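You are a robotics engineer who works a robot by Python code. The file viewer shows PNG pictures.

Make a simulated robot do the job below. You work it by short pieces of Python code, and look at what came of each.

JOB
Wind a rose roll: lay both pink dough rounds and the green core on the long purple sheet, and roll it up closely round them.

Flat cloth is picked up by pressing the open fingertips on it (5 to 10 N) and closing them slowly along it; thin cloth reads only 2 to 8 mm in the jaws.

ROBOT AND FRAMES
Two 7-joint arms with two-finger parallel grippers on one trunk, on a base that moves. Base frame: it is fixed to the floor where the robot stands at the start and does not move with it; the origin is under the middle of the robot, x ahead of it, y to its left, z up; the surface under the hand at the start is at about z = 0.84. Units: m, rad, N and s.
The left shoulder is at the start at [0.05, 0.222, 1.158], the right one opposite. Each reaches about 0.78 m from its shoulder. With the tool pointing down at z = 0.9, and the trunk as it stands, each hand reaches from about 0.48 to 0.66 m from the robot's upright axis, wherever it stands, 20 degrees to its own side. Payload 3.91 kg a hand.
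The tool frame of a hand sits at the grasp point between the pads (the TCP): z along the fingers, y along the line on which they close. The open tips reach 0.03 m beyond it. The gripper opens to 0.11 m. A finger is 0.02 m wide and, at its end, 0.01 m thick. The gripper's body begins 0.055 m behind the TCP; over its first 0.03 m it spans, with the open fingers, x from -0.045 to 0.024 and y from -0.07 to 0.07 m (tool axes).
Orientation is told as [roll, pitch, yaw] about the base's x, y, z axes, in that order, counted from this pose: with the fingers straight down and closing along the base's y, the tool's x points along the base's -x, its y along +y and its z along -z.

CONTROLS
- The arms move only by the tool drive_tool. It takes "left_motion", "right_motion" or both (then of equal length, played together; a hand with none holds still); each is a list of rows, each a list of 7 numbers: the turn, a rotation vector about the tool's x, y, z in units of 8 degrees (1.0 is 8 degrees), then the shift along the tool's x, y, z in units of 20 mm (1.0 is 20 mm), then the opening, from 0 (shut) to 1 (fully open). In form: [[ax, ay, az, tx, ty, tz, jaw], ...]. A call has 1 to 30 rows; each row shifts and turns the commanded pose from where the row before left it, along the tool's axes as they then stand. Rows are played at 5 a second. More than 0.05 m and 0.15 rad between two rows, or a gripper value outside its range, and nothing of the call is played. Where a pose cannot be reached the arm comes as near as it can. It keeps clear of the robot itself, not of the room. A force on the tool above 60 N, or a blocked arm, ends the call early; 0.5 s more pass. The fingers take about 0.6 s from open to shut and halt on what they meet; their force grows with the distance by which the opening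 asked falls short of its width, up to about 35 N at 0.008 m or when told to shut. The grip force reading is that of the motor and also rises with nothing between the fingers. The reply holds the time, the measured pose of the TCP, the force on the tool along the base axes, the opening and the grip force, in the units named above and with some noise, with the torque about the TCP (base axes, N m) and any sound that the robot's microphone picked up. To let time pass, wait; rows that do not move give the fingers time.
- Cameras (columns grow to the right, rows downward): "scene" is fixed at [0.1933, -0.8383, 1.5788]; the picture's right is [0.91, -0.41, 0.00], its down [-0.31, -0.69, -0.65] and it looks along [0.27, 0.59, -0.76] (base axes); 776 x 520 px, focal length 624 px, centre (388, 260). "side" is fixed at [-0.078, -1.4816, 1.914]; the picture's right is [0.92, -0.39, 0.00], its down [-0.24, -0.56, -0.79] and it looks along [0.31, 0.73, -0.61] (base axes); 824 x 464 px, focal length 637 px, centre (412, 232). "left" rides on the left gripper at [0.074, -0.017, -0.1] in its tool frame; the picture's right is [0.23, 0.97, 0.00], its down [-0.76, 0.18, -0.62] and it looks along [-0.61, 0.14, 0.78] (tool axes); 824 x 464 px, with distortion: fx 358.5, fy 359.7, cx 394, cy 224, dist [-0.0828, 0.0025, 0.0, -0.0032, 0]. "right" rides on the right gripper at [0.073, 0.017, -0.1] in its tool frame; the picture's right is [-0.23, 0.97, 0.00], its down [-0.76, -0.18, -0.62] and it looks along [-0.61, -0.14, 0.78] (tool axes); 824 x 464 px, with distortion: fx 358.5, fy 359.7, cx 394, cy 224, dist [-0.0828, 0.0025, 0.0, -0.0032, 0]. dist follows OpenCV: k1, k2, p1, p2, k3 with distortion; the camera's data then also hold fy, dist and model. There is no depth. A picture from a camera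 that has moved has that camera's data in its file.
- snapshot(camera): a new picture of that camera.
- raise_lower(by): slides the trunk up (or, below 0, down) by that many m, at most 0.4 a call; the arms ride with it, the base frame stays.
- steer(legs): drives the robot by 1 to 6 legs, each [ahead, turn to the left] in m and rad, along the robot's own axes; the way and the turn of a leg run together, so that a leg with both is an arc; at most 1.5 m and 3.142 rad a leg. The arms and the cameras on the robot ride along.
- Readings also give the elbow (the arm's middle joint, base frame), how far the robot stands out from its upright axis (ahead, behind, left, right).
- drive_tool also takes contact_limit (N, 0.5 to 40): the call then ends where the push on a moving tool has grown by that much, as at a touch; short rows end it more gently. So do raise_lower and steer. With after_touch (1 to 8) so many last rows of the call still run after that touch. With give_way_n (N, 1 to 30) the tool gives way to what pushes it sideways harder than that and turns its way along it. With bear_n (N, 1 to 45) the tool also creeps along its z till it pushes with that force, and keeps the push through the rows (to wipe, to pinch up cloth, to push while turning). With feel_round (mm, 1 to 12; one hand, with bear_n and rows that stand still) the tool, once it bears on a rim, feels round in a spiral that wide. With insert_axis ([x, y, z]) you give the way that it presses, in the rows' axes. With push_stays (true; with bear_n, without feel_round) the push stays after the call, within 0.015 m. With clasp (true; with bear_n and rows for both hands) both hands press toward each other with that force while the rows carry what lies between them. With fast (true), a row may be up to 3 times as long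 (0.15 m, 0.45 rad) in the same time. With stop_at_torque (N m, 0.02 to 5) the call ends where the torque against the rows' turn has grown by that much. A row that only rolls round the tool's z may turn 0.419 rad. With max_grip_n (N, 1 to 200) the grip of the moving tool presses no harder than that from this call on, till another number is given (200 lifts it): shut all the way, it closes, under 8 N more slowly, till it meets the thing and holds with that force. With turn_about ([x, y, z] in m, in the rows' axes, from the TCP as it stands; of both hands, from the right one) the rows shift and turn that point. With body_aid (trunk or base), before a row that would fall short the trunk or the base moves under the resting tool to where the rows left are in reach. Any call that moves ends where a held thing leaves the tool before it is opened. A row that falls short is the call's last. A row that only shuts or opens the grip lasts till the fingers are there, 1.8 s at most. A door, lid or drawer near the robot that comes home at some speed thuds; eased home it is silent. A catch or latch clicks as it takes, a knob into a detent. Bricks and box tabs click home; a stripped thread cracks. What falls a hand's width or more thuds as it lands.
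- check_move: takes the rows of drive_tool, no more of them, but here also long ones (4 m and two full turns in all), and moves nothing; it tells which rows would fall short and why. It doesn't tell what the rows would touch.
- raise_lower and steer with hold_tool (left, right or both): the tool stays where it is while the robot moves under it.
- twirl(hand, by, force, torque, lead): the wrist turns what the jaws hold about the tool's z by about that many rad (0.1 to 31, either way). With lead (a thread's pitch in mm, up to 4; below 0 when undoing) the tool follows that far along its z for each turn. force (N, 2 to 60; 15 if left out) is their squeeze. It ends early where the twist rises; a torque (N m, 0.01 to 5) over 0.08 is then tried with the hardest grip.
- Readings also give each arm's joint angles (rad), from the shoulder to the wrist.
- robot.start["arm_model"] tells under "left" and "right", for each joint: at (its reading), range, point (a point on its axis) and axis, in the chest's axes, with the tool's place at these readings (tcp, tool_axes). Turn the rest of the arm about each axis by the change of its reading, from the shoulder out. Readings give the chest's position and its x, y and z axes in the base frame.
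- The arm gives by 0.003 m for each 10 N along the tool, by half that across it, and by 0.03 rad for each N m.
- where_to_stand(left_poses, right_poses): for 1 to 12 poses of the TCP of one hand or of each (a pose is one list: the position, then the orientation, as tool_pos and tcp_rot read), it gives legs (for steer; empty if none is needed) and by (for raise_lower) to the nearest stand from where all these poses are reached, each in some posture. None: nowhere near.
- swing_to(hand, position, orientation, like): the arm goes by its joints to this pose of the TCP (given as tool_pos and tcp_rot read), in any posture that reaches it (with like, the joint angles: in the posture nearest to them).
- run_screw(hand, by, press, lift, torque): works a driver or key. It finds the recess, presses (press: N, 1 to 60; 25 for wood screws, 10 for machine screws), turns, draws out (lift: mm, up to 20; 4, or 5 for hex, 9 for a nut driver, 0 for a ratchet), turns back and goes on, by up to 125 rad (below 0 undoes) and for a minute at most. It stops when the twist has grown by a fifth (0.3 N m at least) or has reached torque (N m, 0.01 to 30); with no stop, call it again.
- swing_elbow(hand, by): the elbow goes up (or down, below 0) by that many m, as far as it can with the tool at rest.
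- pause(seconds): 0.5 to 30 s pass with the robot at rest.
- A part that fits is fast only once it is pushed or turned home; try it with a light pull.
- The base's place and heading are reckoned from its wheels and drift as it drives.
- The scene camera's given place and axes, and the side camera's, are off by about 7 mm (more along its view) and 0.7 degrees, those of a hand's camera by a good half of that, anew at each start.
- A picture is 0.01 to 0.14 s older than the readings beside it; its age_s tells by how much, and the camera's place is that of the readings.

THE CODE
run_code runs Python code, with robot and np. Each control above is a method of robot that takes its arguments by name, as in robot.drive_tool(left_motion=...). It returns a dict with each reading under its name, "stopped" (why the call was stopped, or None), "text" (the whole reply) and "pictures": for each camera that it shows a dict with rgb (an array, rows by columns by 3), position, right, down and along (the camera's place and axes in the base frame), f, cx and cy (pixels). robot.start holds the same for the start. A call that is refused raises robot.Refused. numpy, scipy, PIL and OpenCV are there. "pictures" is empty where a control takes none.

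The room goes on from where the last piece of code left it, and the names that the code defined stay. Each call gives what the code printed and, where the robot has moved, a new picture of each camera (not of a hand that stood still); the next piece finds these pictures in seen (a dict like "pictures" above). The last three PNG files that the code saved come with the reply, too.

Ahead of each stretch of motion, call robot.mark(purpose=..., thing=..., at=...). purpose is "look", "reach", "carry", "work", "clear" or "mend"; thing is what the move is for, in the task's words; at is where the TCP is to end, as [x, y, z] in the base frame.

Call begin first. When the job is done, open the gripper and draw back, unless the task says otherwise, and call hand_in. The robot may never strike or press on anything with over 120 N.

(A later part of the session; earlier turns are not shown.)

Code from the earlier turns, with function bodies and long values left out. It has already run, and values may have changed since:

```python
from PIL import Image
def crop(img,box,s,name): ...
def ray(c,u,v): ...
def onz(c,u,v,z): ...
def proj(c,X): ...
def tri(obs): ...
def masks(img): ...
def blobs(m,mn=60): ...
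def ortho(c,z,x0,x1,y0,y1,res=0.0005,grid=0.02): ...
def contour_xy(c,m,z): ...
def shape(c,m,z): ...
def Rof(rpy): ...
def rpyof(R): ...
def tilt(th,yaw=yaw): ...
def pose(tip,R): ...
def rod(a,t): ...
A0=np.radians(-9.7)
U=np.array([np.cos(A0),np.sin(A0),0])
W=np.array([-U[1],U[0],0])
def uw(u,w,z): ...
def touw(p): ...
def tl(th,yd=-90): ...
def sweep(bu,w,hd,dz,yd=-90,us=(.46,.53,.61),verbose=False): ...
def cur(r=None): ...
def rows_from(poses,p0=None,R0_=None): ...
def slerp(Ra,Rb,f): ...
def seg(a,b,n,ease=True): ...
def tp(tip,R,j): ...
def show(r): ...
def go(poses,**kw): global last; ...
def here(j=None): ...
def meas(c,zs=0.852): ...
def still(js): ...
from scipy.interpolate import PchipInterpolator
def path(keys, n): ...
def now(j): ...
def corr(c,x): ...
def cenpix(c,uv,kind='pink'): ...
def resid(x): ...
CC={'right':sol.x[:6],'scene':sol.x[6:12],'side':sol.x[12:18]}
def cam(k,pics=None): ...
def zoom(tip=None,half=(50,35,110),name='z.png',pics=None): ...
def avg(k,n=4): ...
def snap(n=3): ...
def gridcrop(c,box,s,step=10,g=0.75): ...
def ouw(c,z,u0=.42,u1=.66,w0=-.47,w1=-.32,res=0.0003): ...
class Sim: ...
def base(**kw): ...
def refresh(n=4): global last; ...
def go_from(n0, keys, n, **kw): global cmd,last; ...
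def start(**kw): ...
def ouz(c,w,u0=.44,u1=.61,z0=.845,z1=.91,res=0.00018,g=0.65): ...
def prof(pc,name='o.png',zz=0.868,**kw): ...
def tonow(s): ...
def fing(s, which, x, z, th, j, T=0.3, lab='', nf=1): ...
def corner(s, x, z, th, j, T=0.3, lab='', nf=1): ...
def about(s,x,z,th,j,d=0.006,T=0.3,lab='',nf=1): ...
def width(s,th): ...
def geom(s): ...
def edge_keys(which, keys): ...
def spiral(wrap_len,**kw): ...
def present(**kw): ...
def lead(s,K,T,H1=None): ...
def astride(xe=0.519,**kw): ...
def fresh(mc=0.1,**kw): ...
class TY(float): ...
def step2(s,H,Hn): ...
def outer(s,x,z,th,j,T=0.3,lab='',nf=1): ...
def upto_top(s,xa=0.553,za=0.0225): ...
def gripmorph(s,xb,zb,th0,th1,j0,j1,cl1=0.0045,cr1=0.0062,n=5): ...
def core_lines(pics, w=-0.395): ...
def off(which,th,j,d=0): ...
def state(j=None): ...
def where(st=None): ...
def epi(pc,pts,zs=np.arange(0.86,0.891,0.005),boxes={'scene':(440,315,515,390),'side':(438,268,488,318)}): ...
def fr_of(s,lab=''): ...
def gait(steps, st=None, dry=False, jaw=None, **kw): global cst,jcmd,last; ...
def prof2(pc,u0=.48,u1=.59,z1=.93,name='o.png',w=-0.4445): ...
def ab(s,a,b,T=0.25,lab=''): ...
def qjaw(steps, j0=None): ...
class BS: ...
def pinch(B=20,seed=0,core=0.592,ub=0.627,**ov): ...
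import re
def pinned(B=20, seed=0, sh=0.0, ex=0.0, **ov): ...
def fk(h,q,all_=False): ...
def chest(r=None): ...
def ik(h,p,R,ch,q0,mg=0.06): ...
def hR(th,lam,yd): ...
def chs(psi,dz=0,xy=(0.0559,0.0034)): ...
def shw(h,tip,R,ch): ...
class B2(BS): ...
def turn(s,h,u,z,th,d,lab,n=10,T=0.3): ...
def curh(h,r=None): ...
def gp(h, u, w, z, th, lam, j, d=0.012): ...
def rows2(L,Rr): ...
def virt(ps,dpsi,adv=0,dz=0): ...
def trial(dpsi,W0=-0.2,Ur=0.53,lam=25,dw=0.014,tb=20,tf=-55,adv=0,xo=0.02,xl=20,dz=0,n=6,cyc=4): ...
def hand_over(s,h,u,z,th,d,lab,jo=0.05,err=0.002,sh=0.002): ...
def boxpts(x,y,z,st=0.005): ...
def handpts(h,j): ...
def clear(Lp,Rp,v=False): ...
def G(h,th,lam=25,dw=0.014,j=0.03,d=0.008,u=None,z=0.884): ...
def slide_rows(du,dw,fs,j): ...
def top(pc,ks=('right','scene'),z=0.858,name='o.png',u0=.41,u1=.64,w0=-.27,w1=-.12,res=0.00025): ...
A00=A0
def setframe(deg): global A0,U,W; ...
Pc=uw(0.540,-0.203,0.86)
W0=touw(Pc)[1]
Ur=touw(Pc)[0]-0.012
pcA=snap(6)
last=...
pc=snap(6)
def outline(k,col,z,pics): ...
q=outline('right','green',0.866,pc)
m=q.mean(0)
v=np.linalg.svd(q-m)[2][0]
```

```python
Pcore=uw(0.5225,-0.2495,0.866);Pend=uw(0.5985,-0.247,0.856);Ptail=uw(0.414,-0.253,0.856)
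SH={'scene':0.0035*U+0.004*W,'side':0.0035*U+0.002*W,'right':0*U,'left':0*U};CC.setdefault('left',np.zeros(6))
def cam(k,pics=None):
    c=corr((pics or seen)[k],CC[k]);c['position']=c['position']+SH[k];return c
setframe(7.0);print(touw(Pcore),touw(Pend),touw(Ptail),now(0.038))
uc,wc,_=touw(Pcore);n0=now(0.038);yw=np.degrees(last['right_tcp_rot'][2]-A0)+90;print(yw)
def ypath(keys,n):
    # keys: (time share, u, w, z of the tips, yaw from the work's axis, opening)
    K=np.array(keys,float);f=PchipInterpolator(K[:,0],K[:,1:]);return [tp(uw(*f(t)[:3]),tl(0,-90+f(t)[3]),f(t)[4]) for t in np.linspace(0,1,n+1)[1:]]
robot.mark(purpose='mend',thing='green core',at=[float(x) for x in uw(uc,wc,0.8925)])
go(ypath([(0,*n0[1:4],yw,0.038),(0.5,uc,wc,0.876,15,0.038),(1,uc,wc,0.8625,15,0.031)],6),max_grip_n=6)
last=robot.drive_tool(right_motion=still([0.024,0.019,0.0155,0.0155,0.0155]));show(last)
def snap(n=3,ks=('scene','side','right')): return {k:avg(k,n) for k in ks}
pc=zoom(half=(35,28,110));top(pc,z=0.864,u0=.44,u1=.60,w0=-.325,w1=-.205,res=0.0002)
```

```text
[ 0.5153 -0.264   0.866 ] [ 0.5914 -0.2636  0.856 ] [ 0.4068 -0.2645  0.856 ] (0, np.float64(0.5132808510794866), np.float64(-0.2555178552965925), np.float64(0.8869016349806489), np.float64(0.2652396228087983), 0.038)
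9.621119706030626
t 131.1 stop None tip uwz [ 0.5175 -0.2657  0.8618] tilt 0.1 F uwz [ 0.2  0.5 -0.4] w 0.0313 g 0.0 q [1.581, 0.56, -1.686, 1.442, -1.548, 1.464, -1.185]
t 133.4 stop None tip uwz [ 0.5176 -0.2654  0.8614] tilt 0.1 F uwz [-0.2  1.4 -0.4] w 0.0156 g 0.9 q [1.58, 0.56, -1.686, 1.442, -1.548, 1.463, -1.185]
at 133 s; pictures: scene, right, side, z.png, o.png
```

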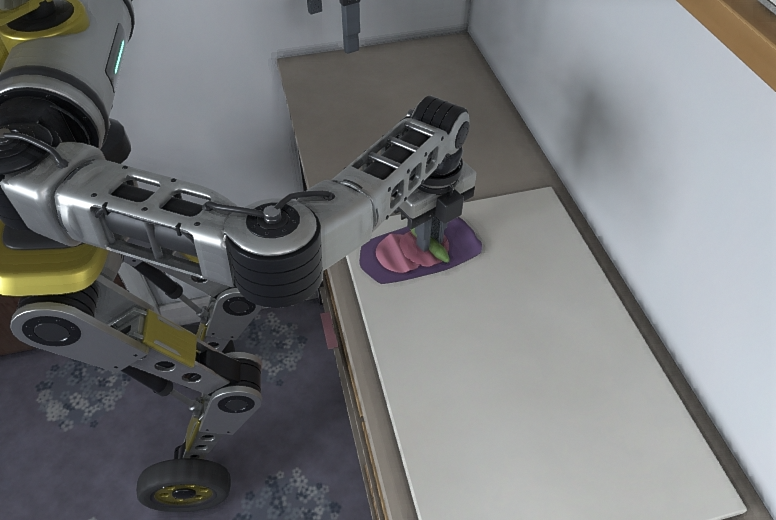

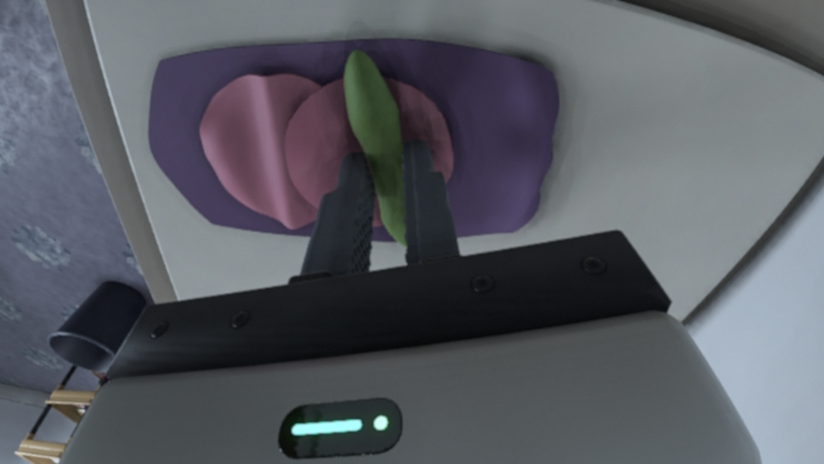

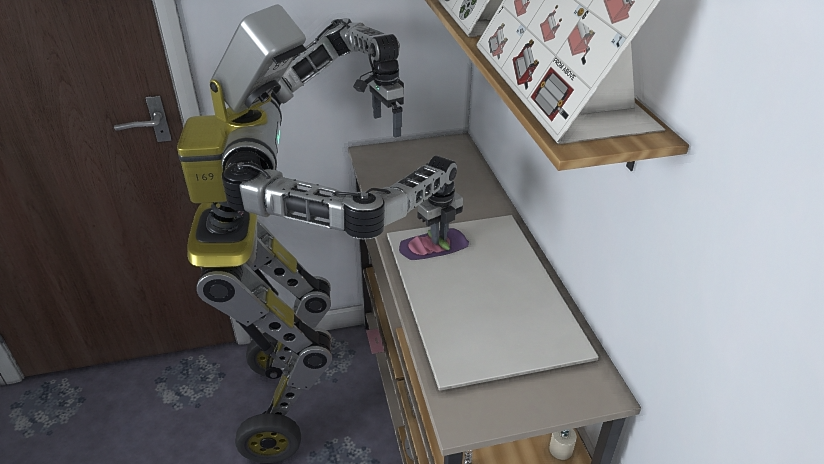

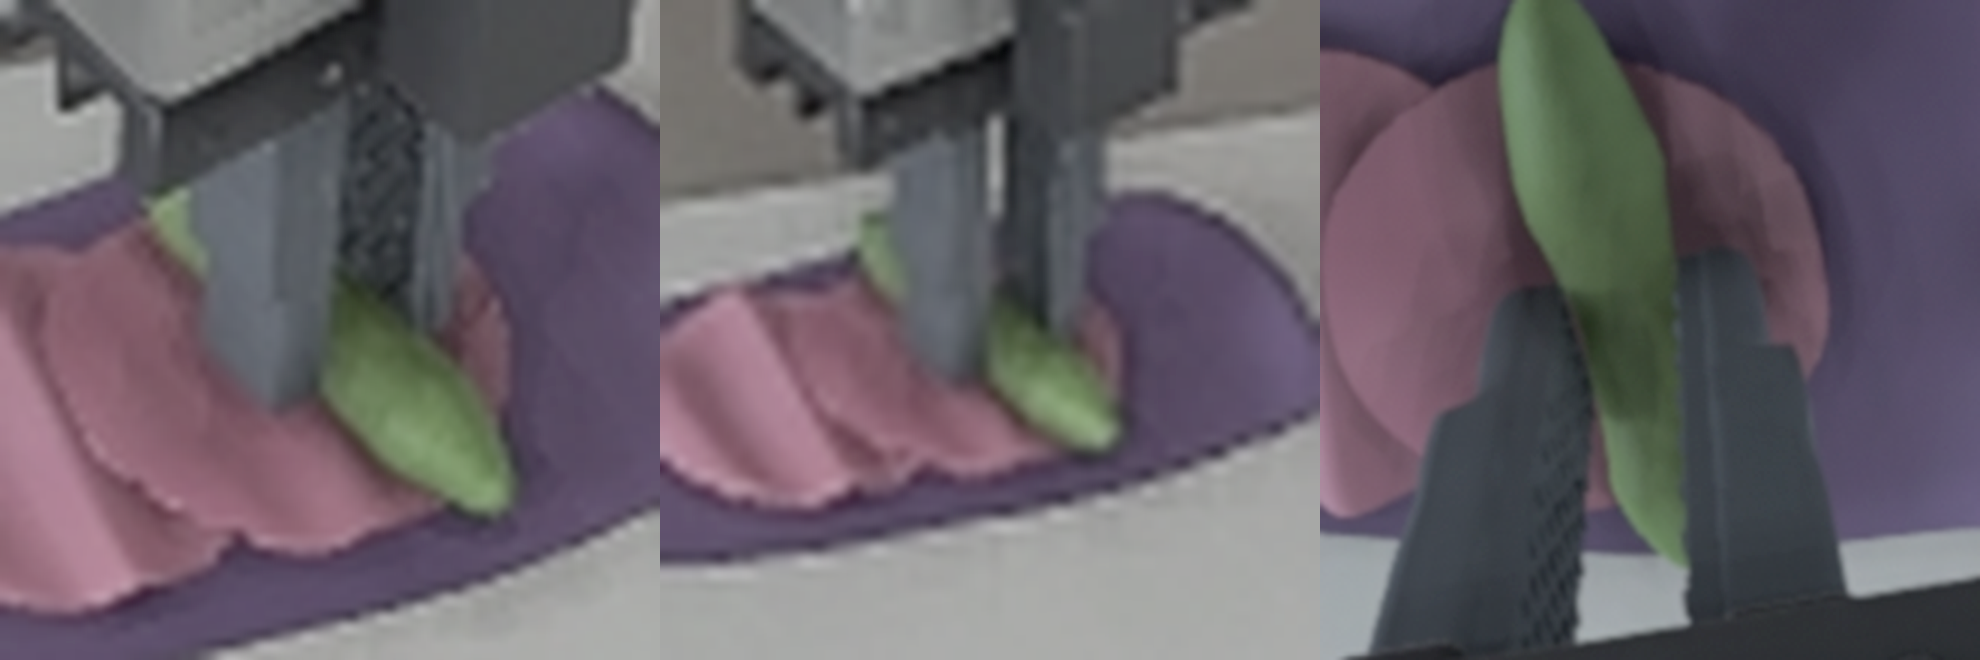

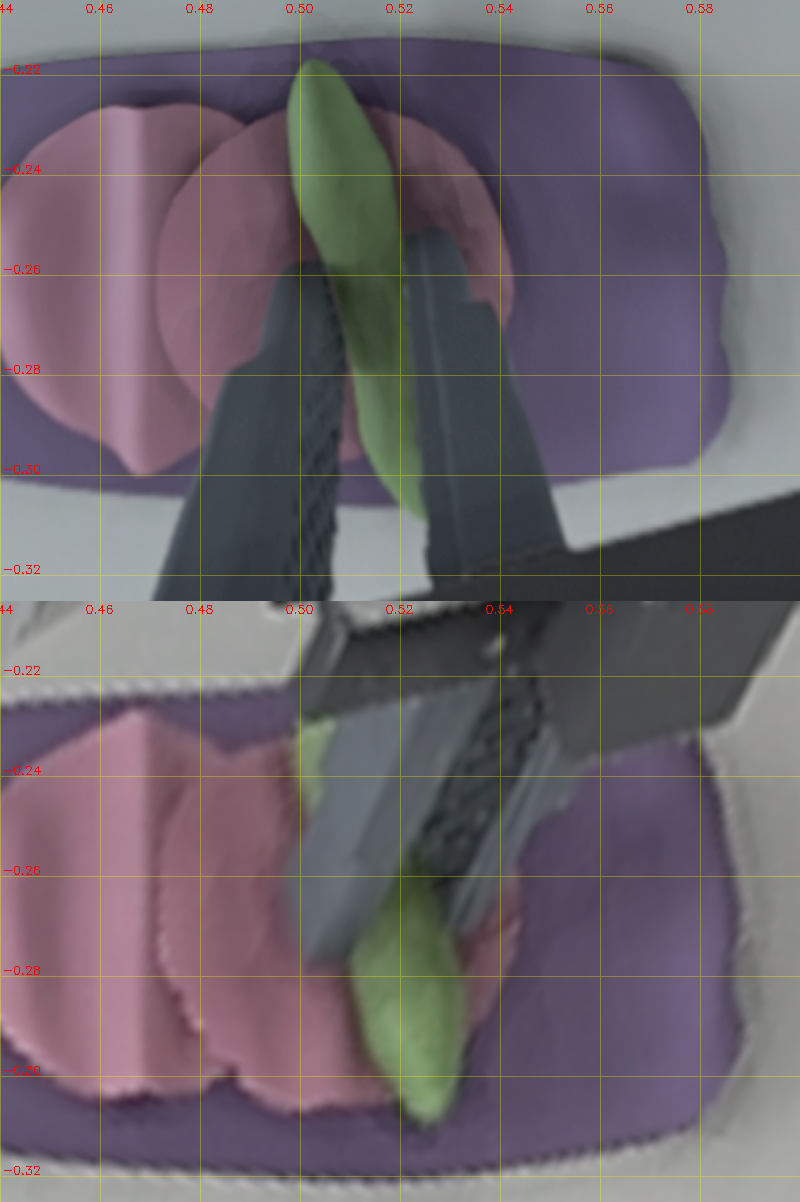

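```python
W0=-0.264;WC=W0-0.009
n0=now(0.0155)
robot.mark(purpose='mend',thing='green core',at=[float(x) for x in uw(0.516,W0,0.892)])
go(ypath([(0,*n0[1:4],15,0.0155),(0.3,n0[1],n0[2],0.8645,12,0.0155),(0.75,0.516,W0,0.8645,1,0.0155),(1,0.516,W0,0.8622,0,0.0155)],6))
robot.mark(purpose='reach',thing='far end of the purple sheet',at=[float(x) for x in uw(0.582,WC,0.89)])
n0=now(0.0155);j=0.030
go(path([n0,(0.12,n0[1],n0[2],n0[3]+0.0005,0,0.027),(0.36,n0[1],n0[2]-0.001,0.884,0,j),(0.5,0.535,-0.268,0.892,1,j),(0.8,0.576,WC,0.880,4.5,j),(1,0.580,WC,0.8615,4.5,j)],15))
pc=zoom(half=(45,32,130));top(pc,z=0.857,u0=.46,u1=.62,w0=-.325,w1=-.205,res=0.0002)
```

```text
t 134.9 stop None tip uwz [ 0.5144 -0.2626  0.8622] tilt 0.1 F uwz [0.4 0.6 0.6] w 0.0155 g 0.2 q [1.58, 0.562, -1.682, 1.449, -1.55, 1.466, -0.923]
t 138.2 stop None tip uwz [ 0.5791 -0.2732  0.8619] tilt 4.3 F uwz [ 0.8 -0.4 -0.7] w 0.029 g 0.0 q [1.552, 0.293, -1.663, 0.88, -1.494, 1.553, -1.22]
at 138 s; pictures: scene, right, side, z.png, o.png
```

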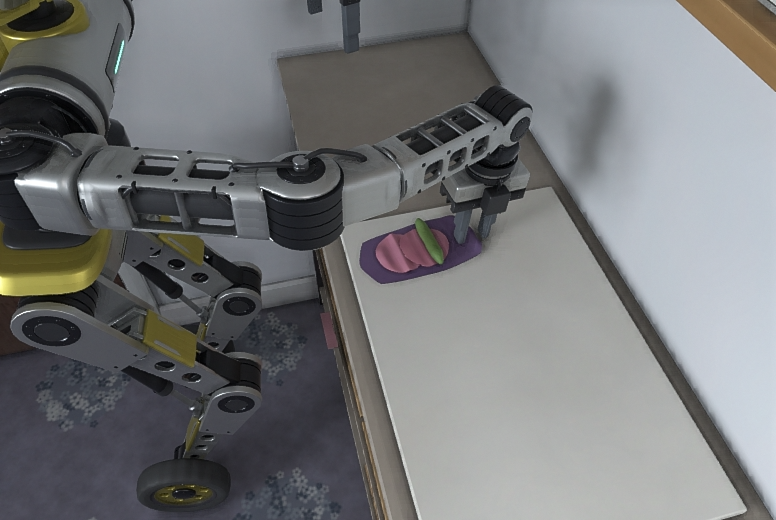

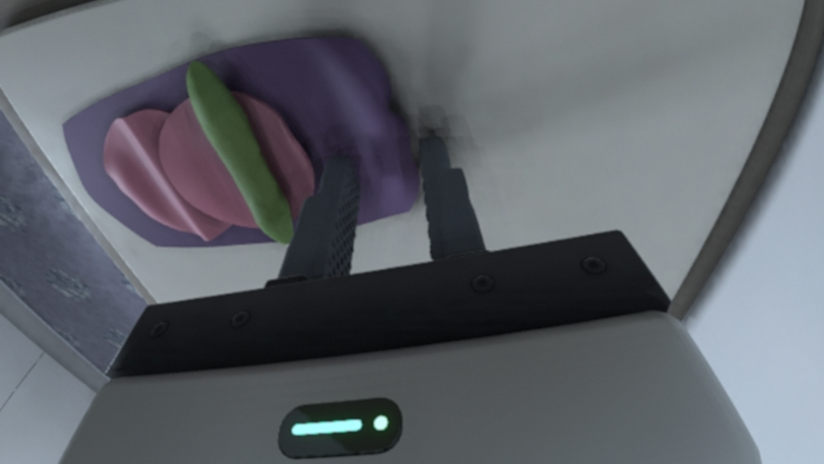

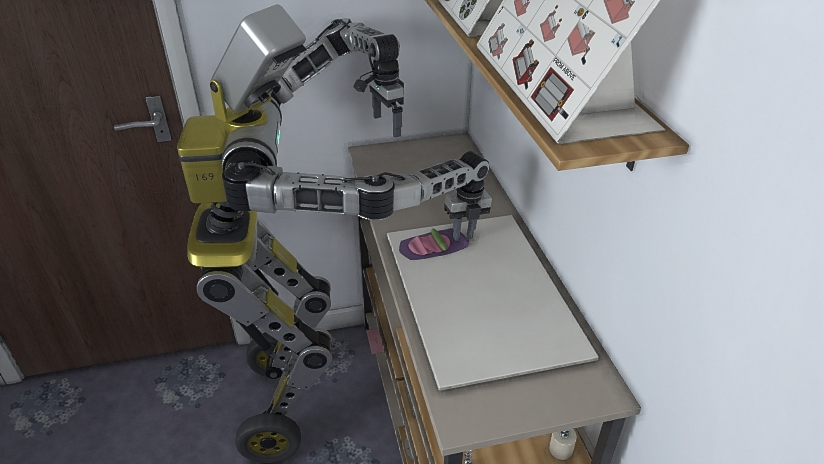

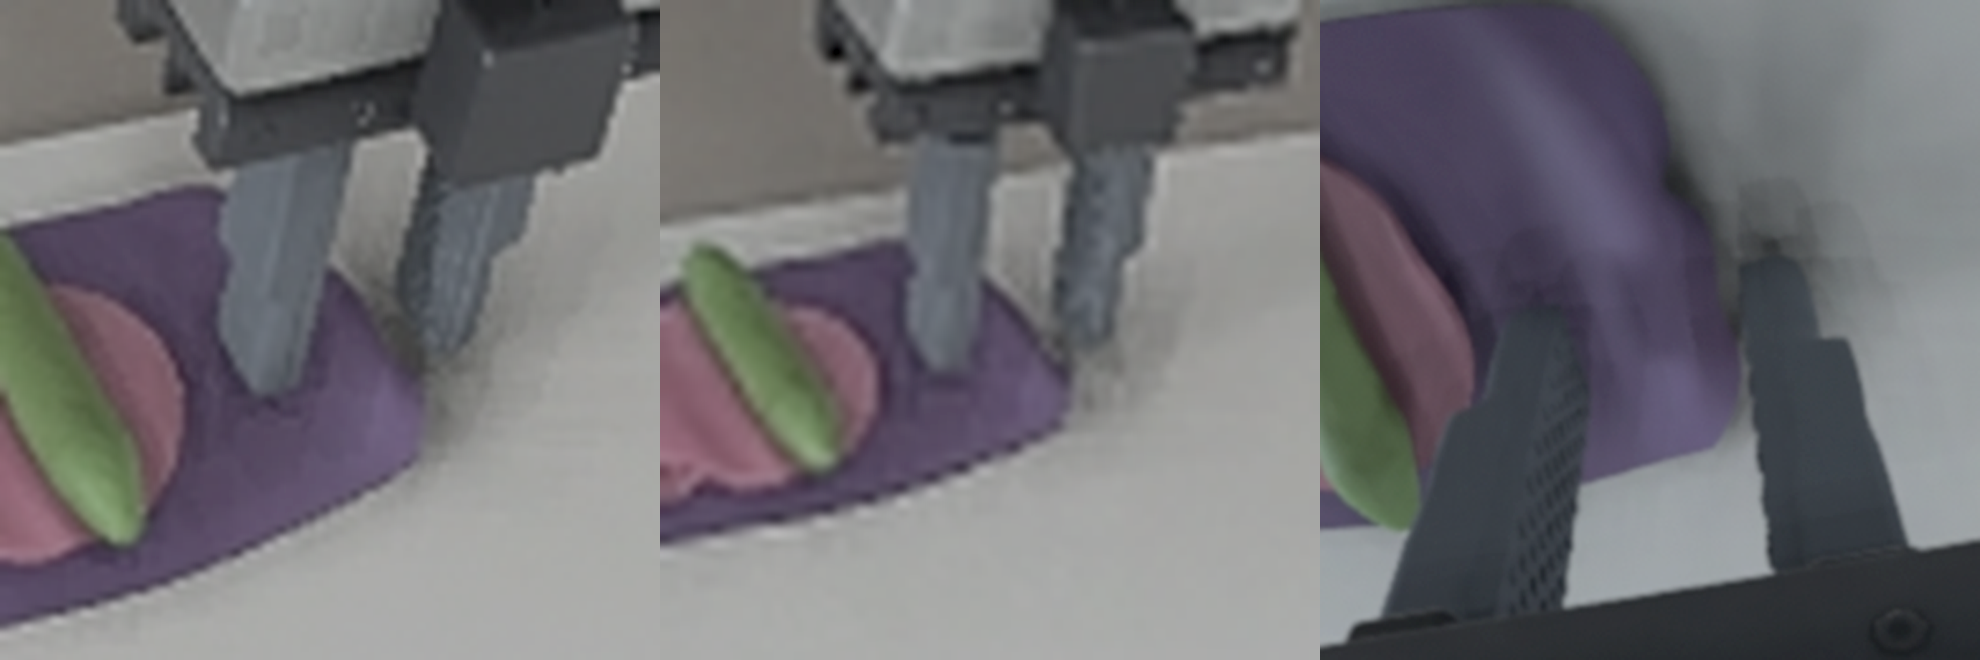

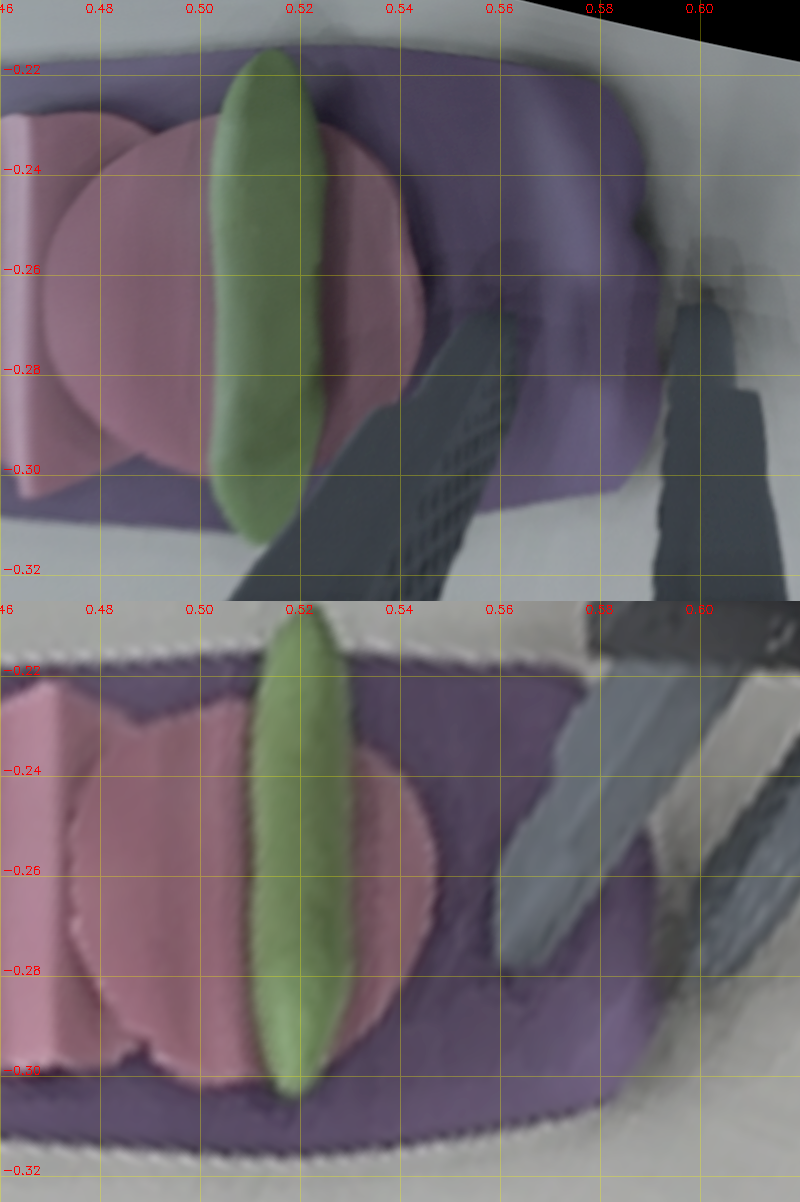

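```python
go(path([now(j),(1,0.5803,WC,0.8565,4.5,j)],2))
robot.mark(purpose='work',thing='far end of the purple sheet',at=list(map(float,uw(0.570,WC,0.885))))
rows=still([j]*2);js=np.linspace(j,0.003,9)
for a,b in zip(js[:-1],js[1:]):
    d=(a-b)/2;rows.append([0,0,0,0,float(-d*np.cos(np.radians(4.5))/0.02),float(d*np.sin(np.radians(4.5))/0.02),float(b/0.11)])
rows+=still([0,0])
last=robot.drive_tool(right_motion=rows,bear_n=4,max_grip_n=10);show(last);jcmd=0
pc=zoom(half=(35,25,90))
```

```text
t 139.0 stop None tip uwz [ 0.5805 -0.2745  0.8563] tilt 4.5 F uwz [-0.1 -0.1  0.6] w 0.029 g 0.0 q [1.545, 0.278, -1.669, 0.859, -1.499, 1.55, -1.225]
t 142.0 stop None tip uwz [ 0.5676 -0.2741  0.8555] tilt 4.1 F uwz [-0.   0.6  4.4] w 0.0036 g 11.2 q [1.545, 0.342, -1.669, 0.983, -1.504, 1.536, -1.168]
at 142 s; pictures: scene, right, side, z.png
```

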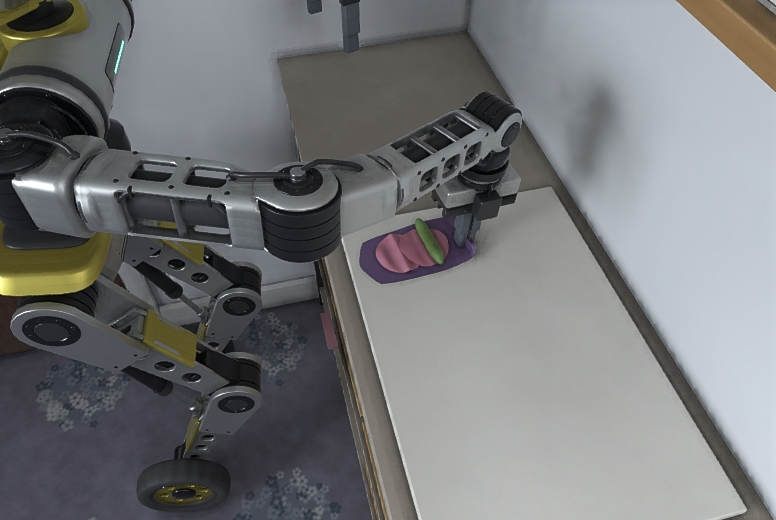

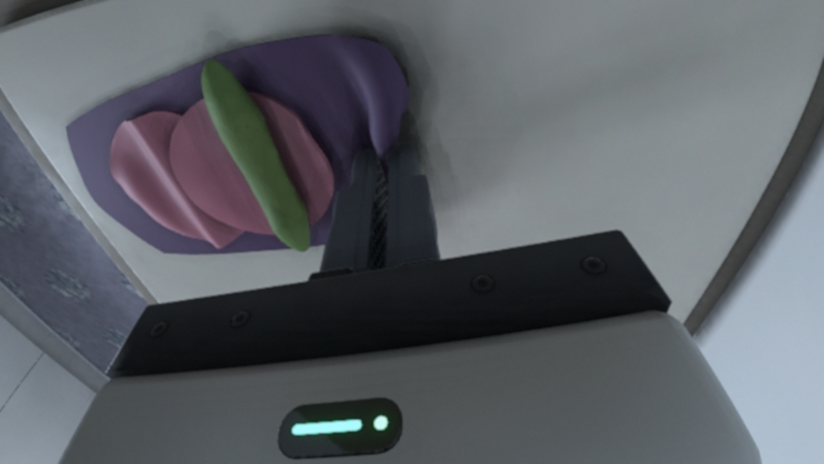

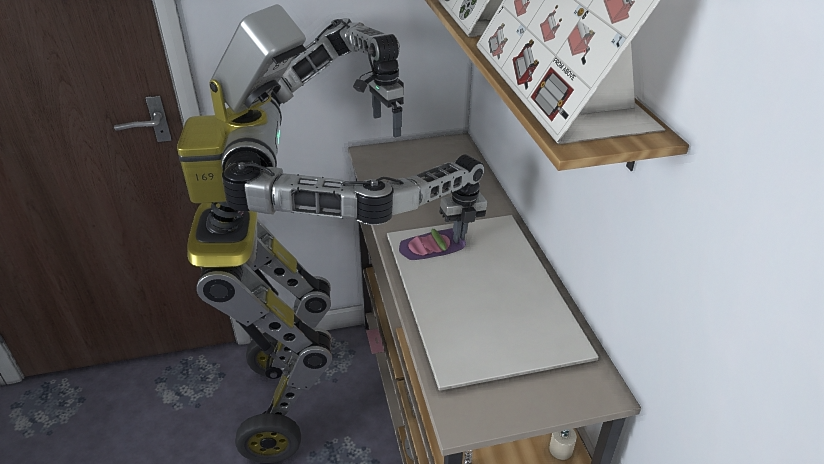

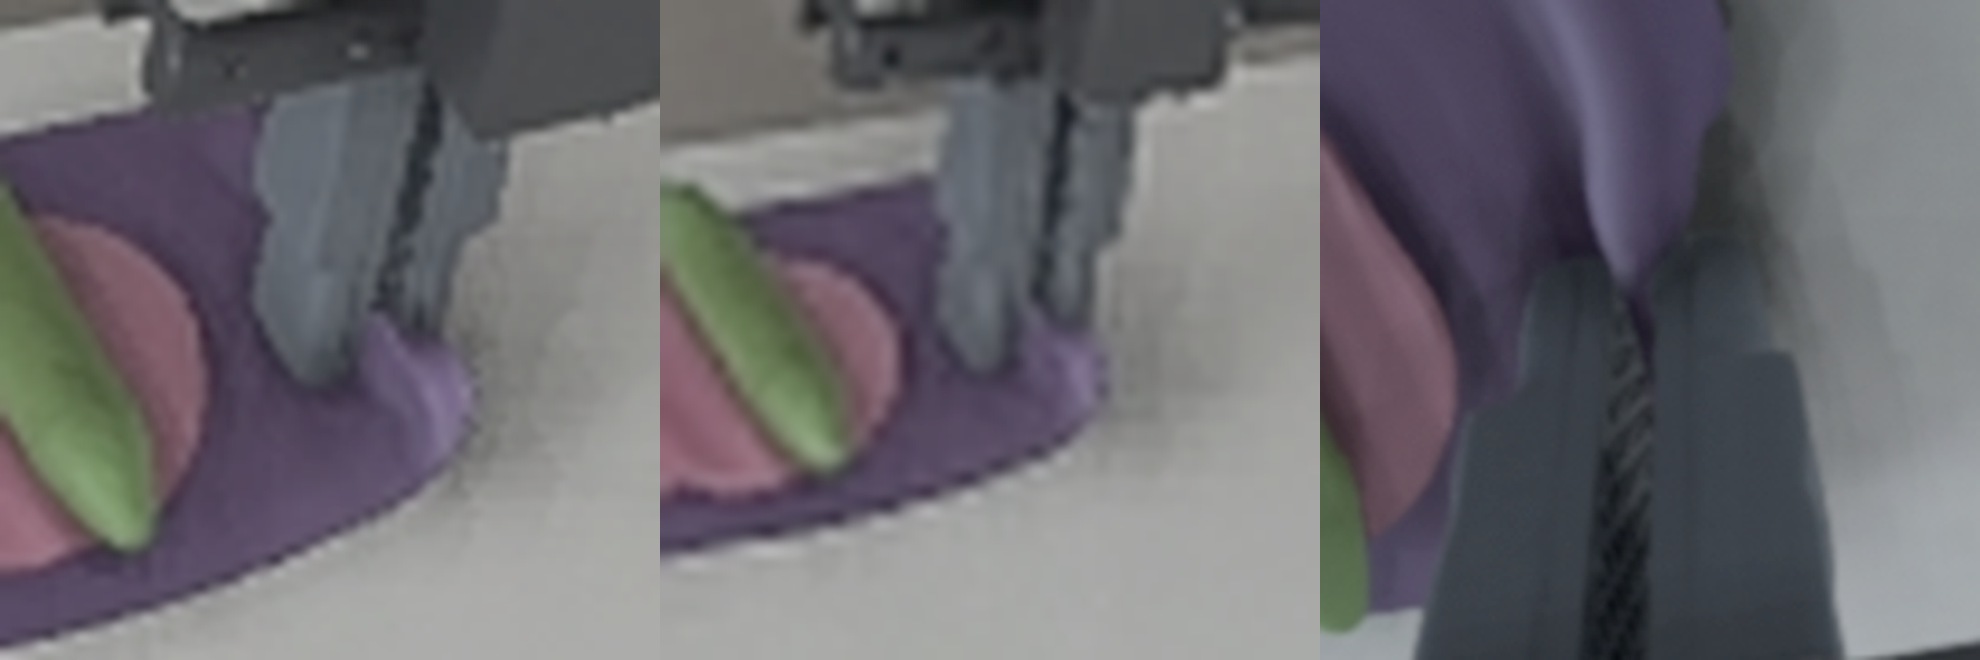

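```python
robot.mark(purpose='work',thing='purple sheet',at=list(map(float,uw(0.502,WC,0.917))))
cmd=(0,0.5674,-0.2740,0.8545,4.2,0)
go_from(cmd,[(0.22,0.5625,WC,0.872,0,0),(0.45,0.546,WC,0.889,-12,0),(0.72,0.523,WC,0.895,-12,0),(1,0.502,WC,0.887,0,0)],15)
def prof2(pc,u0=.45,u1=.56,z1=.925,name='o.png',w=None,ks=('scene','side')):
    w=W0-0.049 if w is None else w
    Image.fromarray(np.hstack([ouz(cam(k,pc),w,u0=u0,u1=u1,z0=.845,z1=z1,res=0.00012) for k in ks])).save(name)
pc=zoom(tip=uw(.512,W0,.872),half=(40,30,120),pics=snap(5));prof2(pc)
```

```text
t 145.4 stop None tip uwz [ 0.5011 -0.2724  0.8868] tilt 0.5 F uwz [-0.4 -0.1  0. ] w 0.0033 g 11.5 q [1.616, 0.616, -1.655, 1.51, -1.525, 1.52, -0.915]
at 145 s; pictures: scene, right, side, z.png, o.png
```

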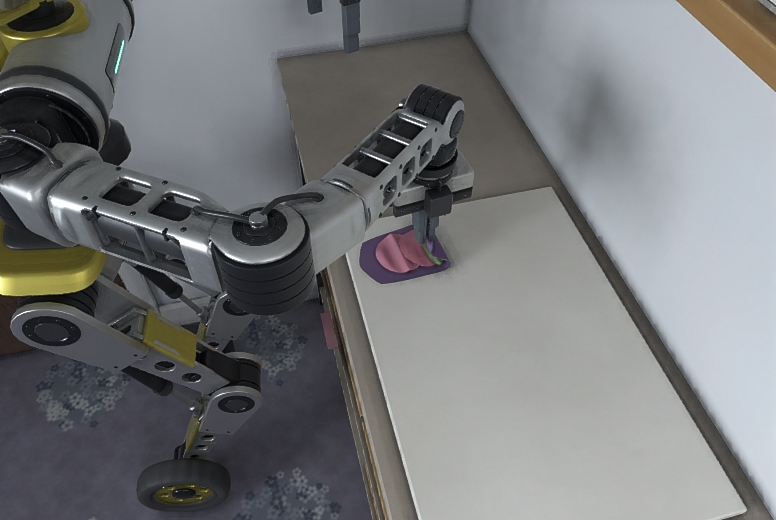

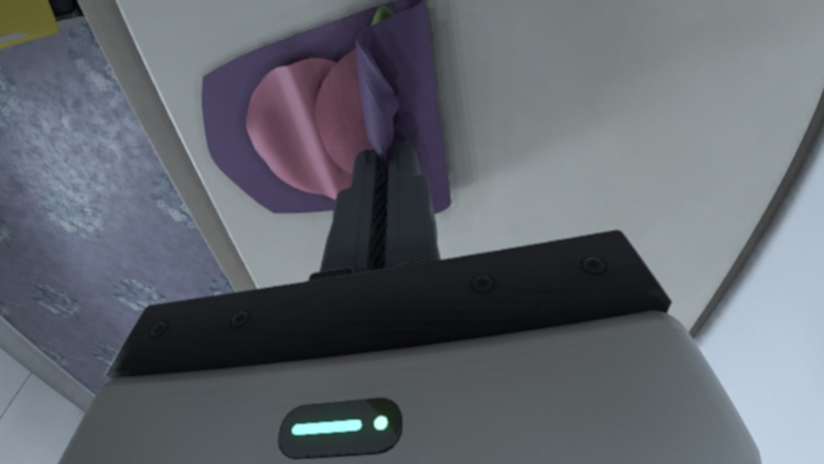

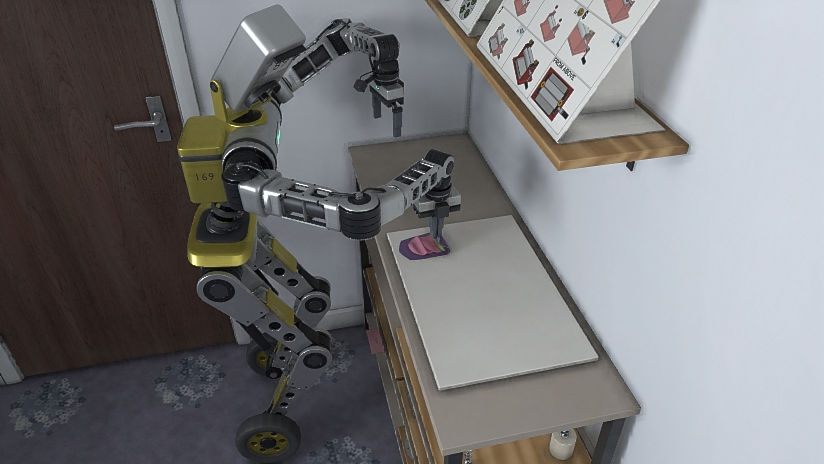

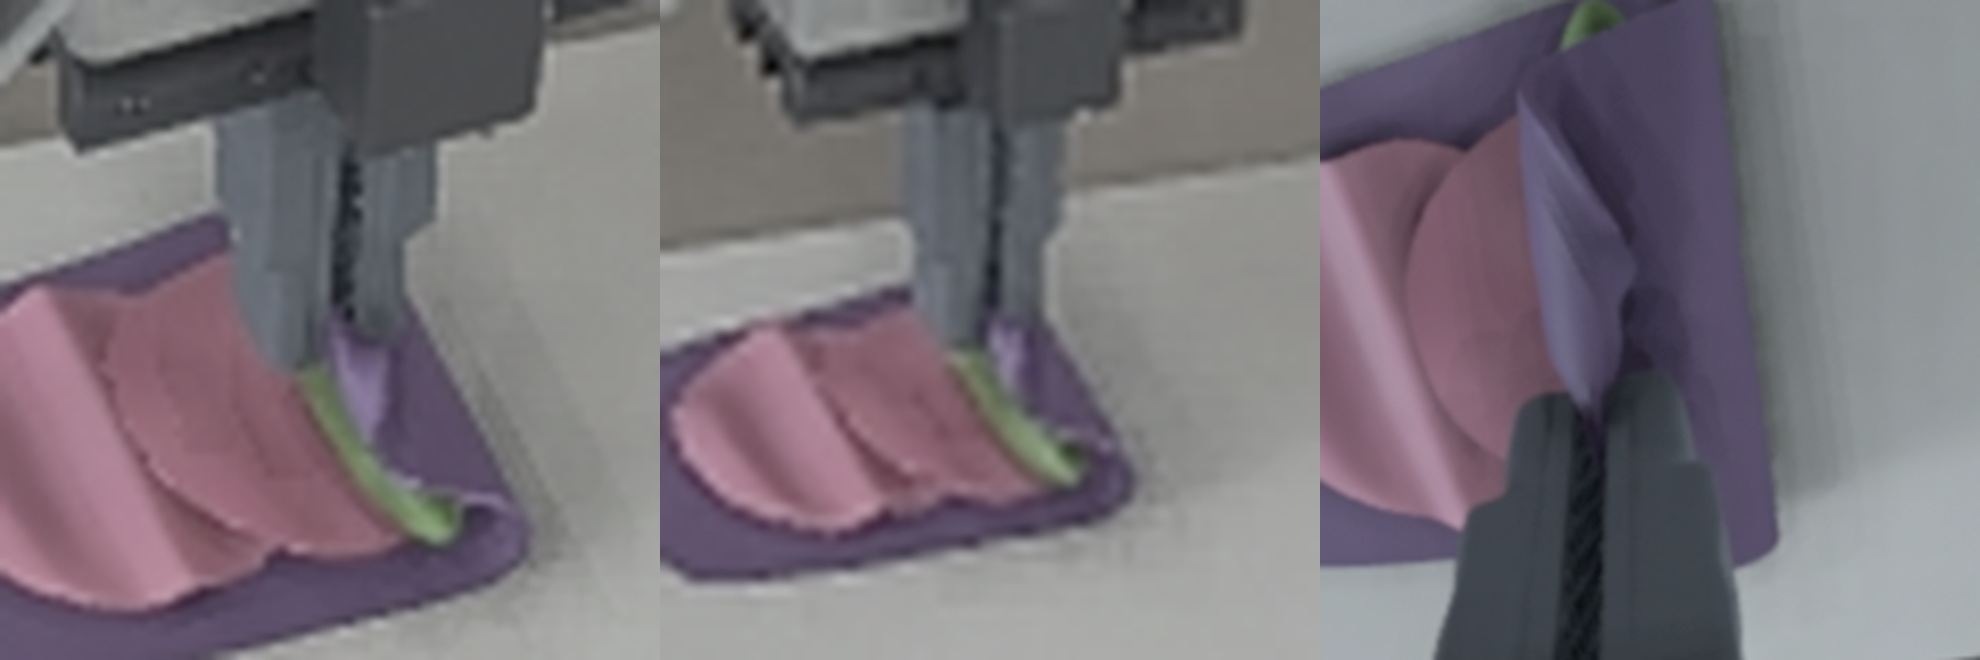

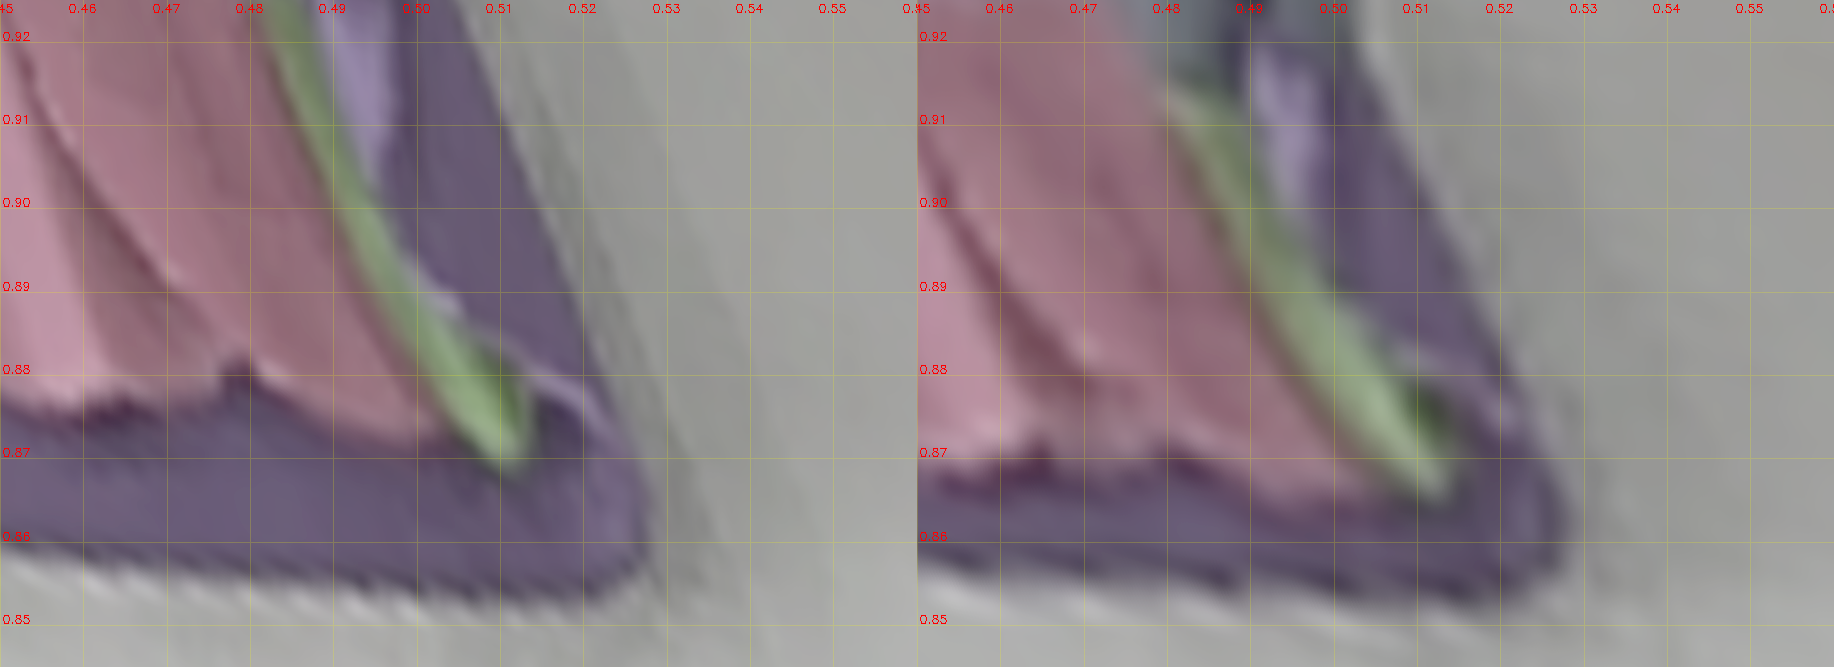

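```python
robot.mark(purpose='work',thing='purple sheet',at=list(map(float,uw(0.504,WC,0.907))))
gait([('A',0.5120,0.8755,8,None,5)],jaw=0)
if touw(last['right_ft_force'])[2]>0.5:
    S=[('A',0.5120,0.8752,27,0.029,7)];gait(S,dry=True);gait(S,max_grip_n=10)
pc=zoom(tip=uw(.505,W0,.875),half=(40,30,120),pics=snap(5));prof2(pc)
```

```text
t 146.9 stop None tip uwz [ 0.5009 -0.2728  0.8766] tilt 8.0 F uwz [0.2 0.3 0.2] w 0.0033 g 12.0 q [1.592, 0.527, -1.669, 1.346, -1.461, 1.609, -0.99]
{'B': [0.4904, 0.8781], 'b': [0.4993, 0.8768], 'a': [0.5026, 0.8764], 'A': [0.5115, 0.8751]} tilt 8.0 j 0.0033
at 147 s; pictures: scene, right, side, z.png, o.png
```

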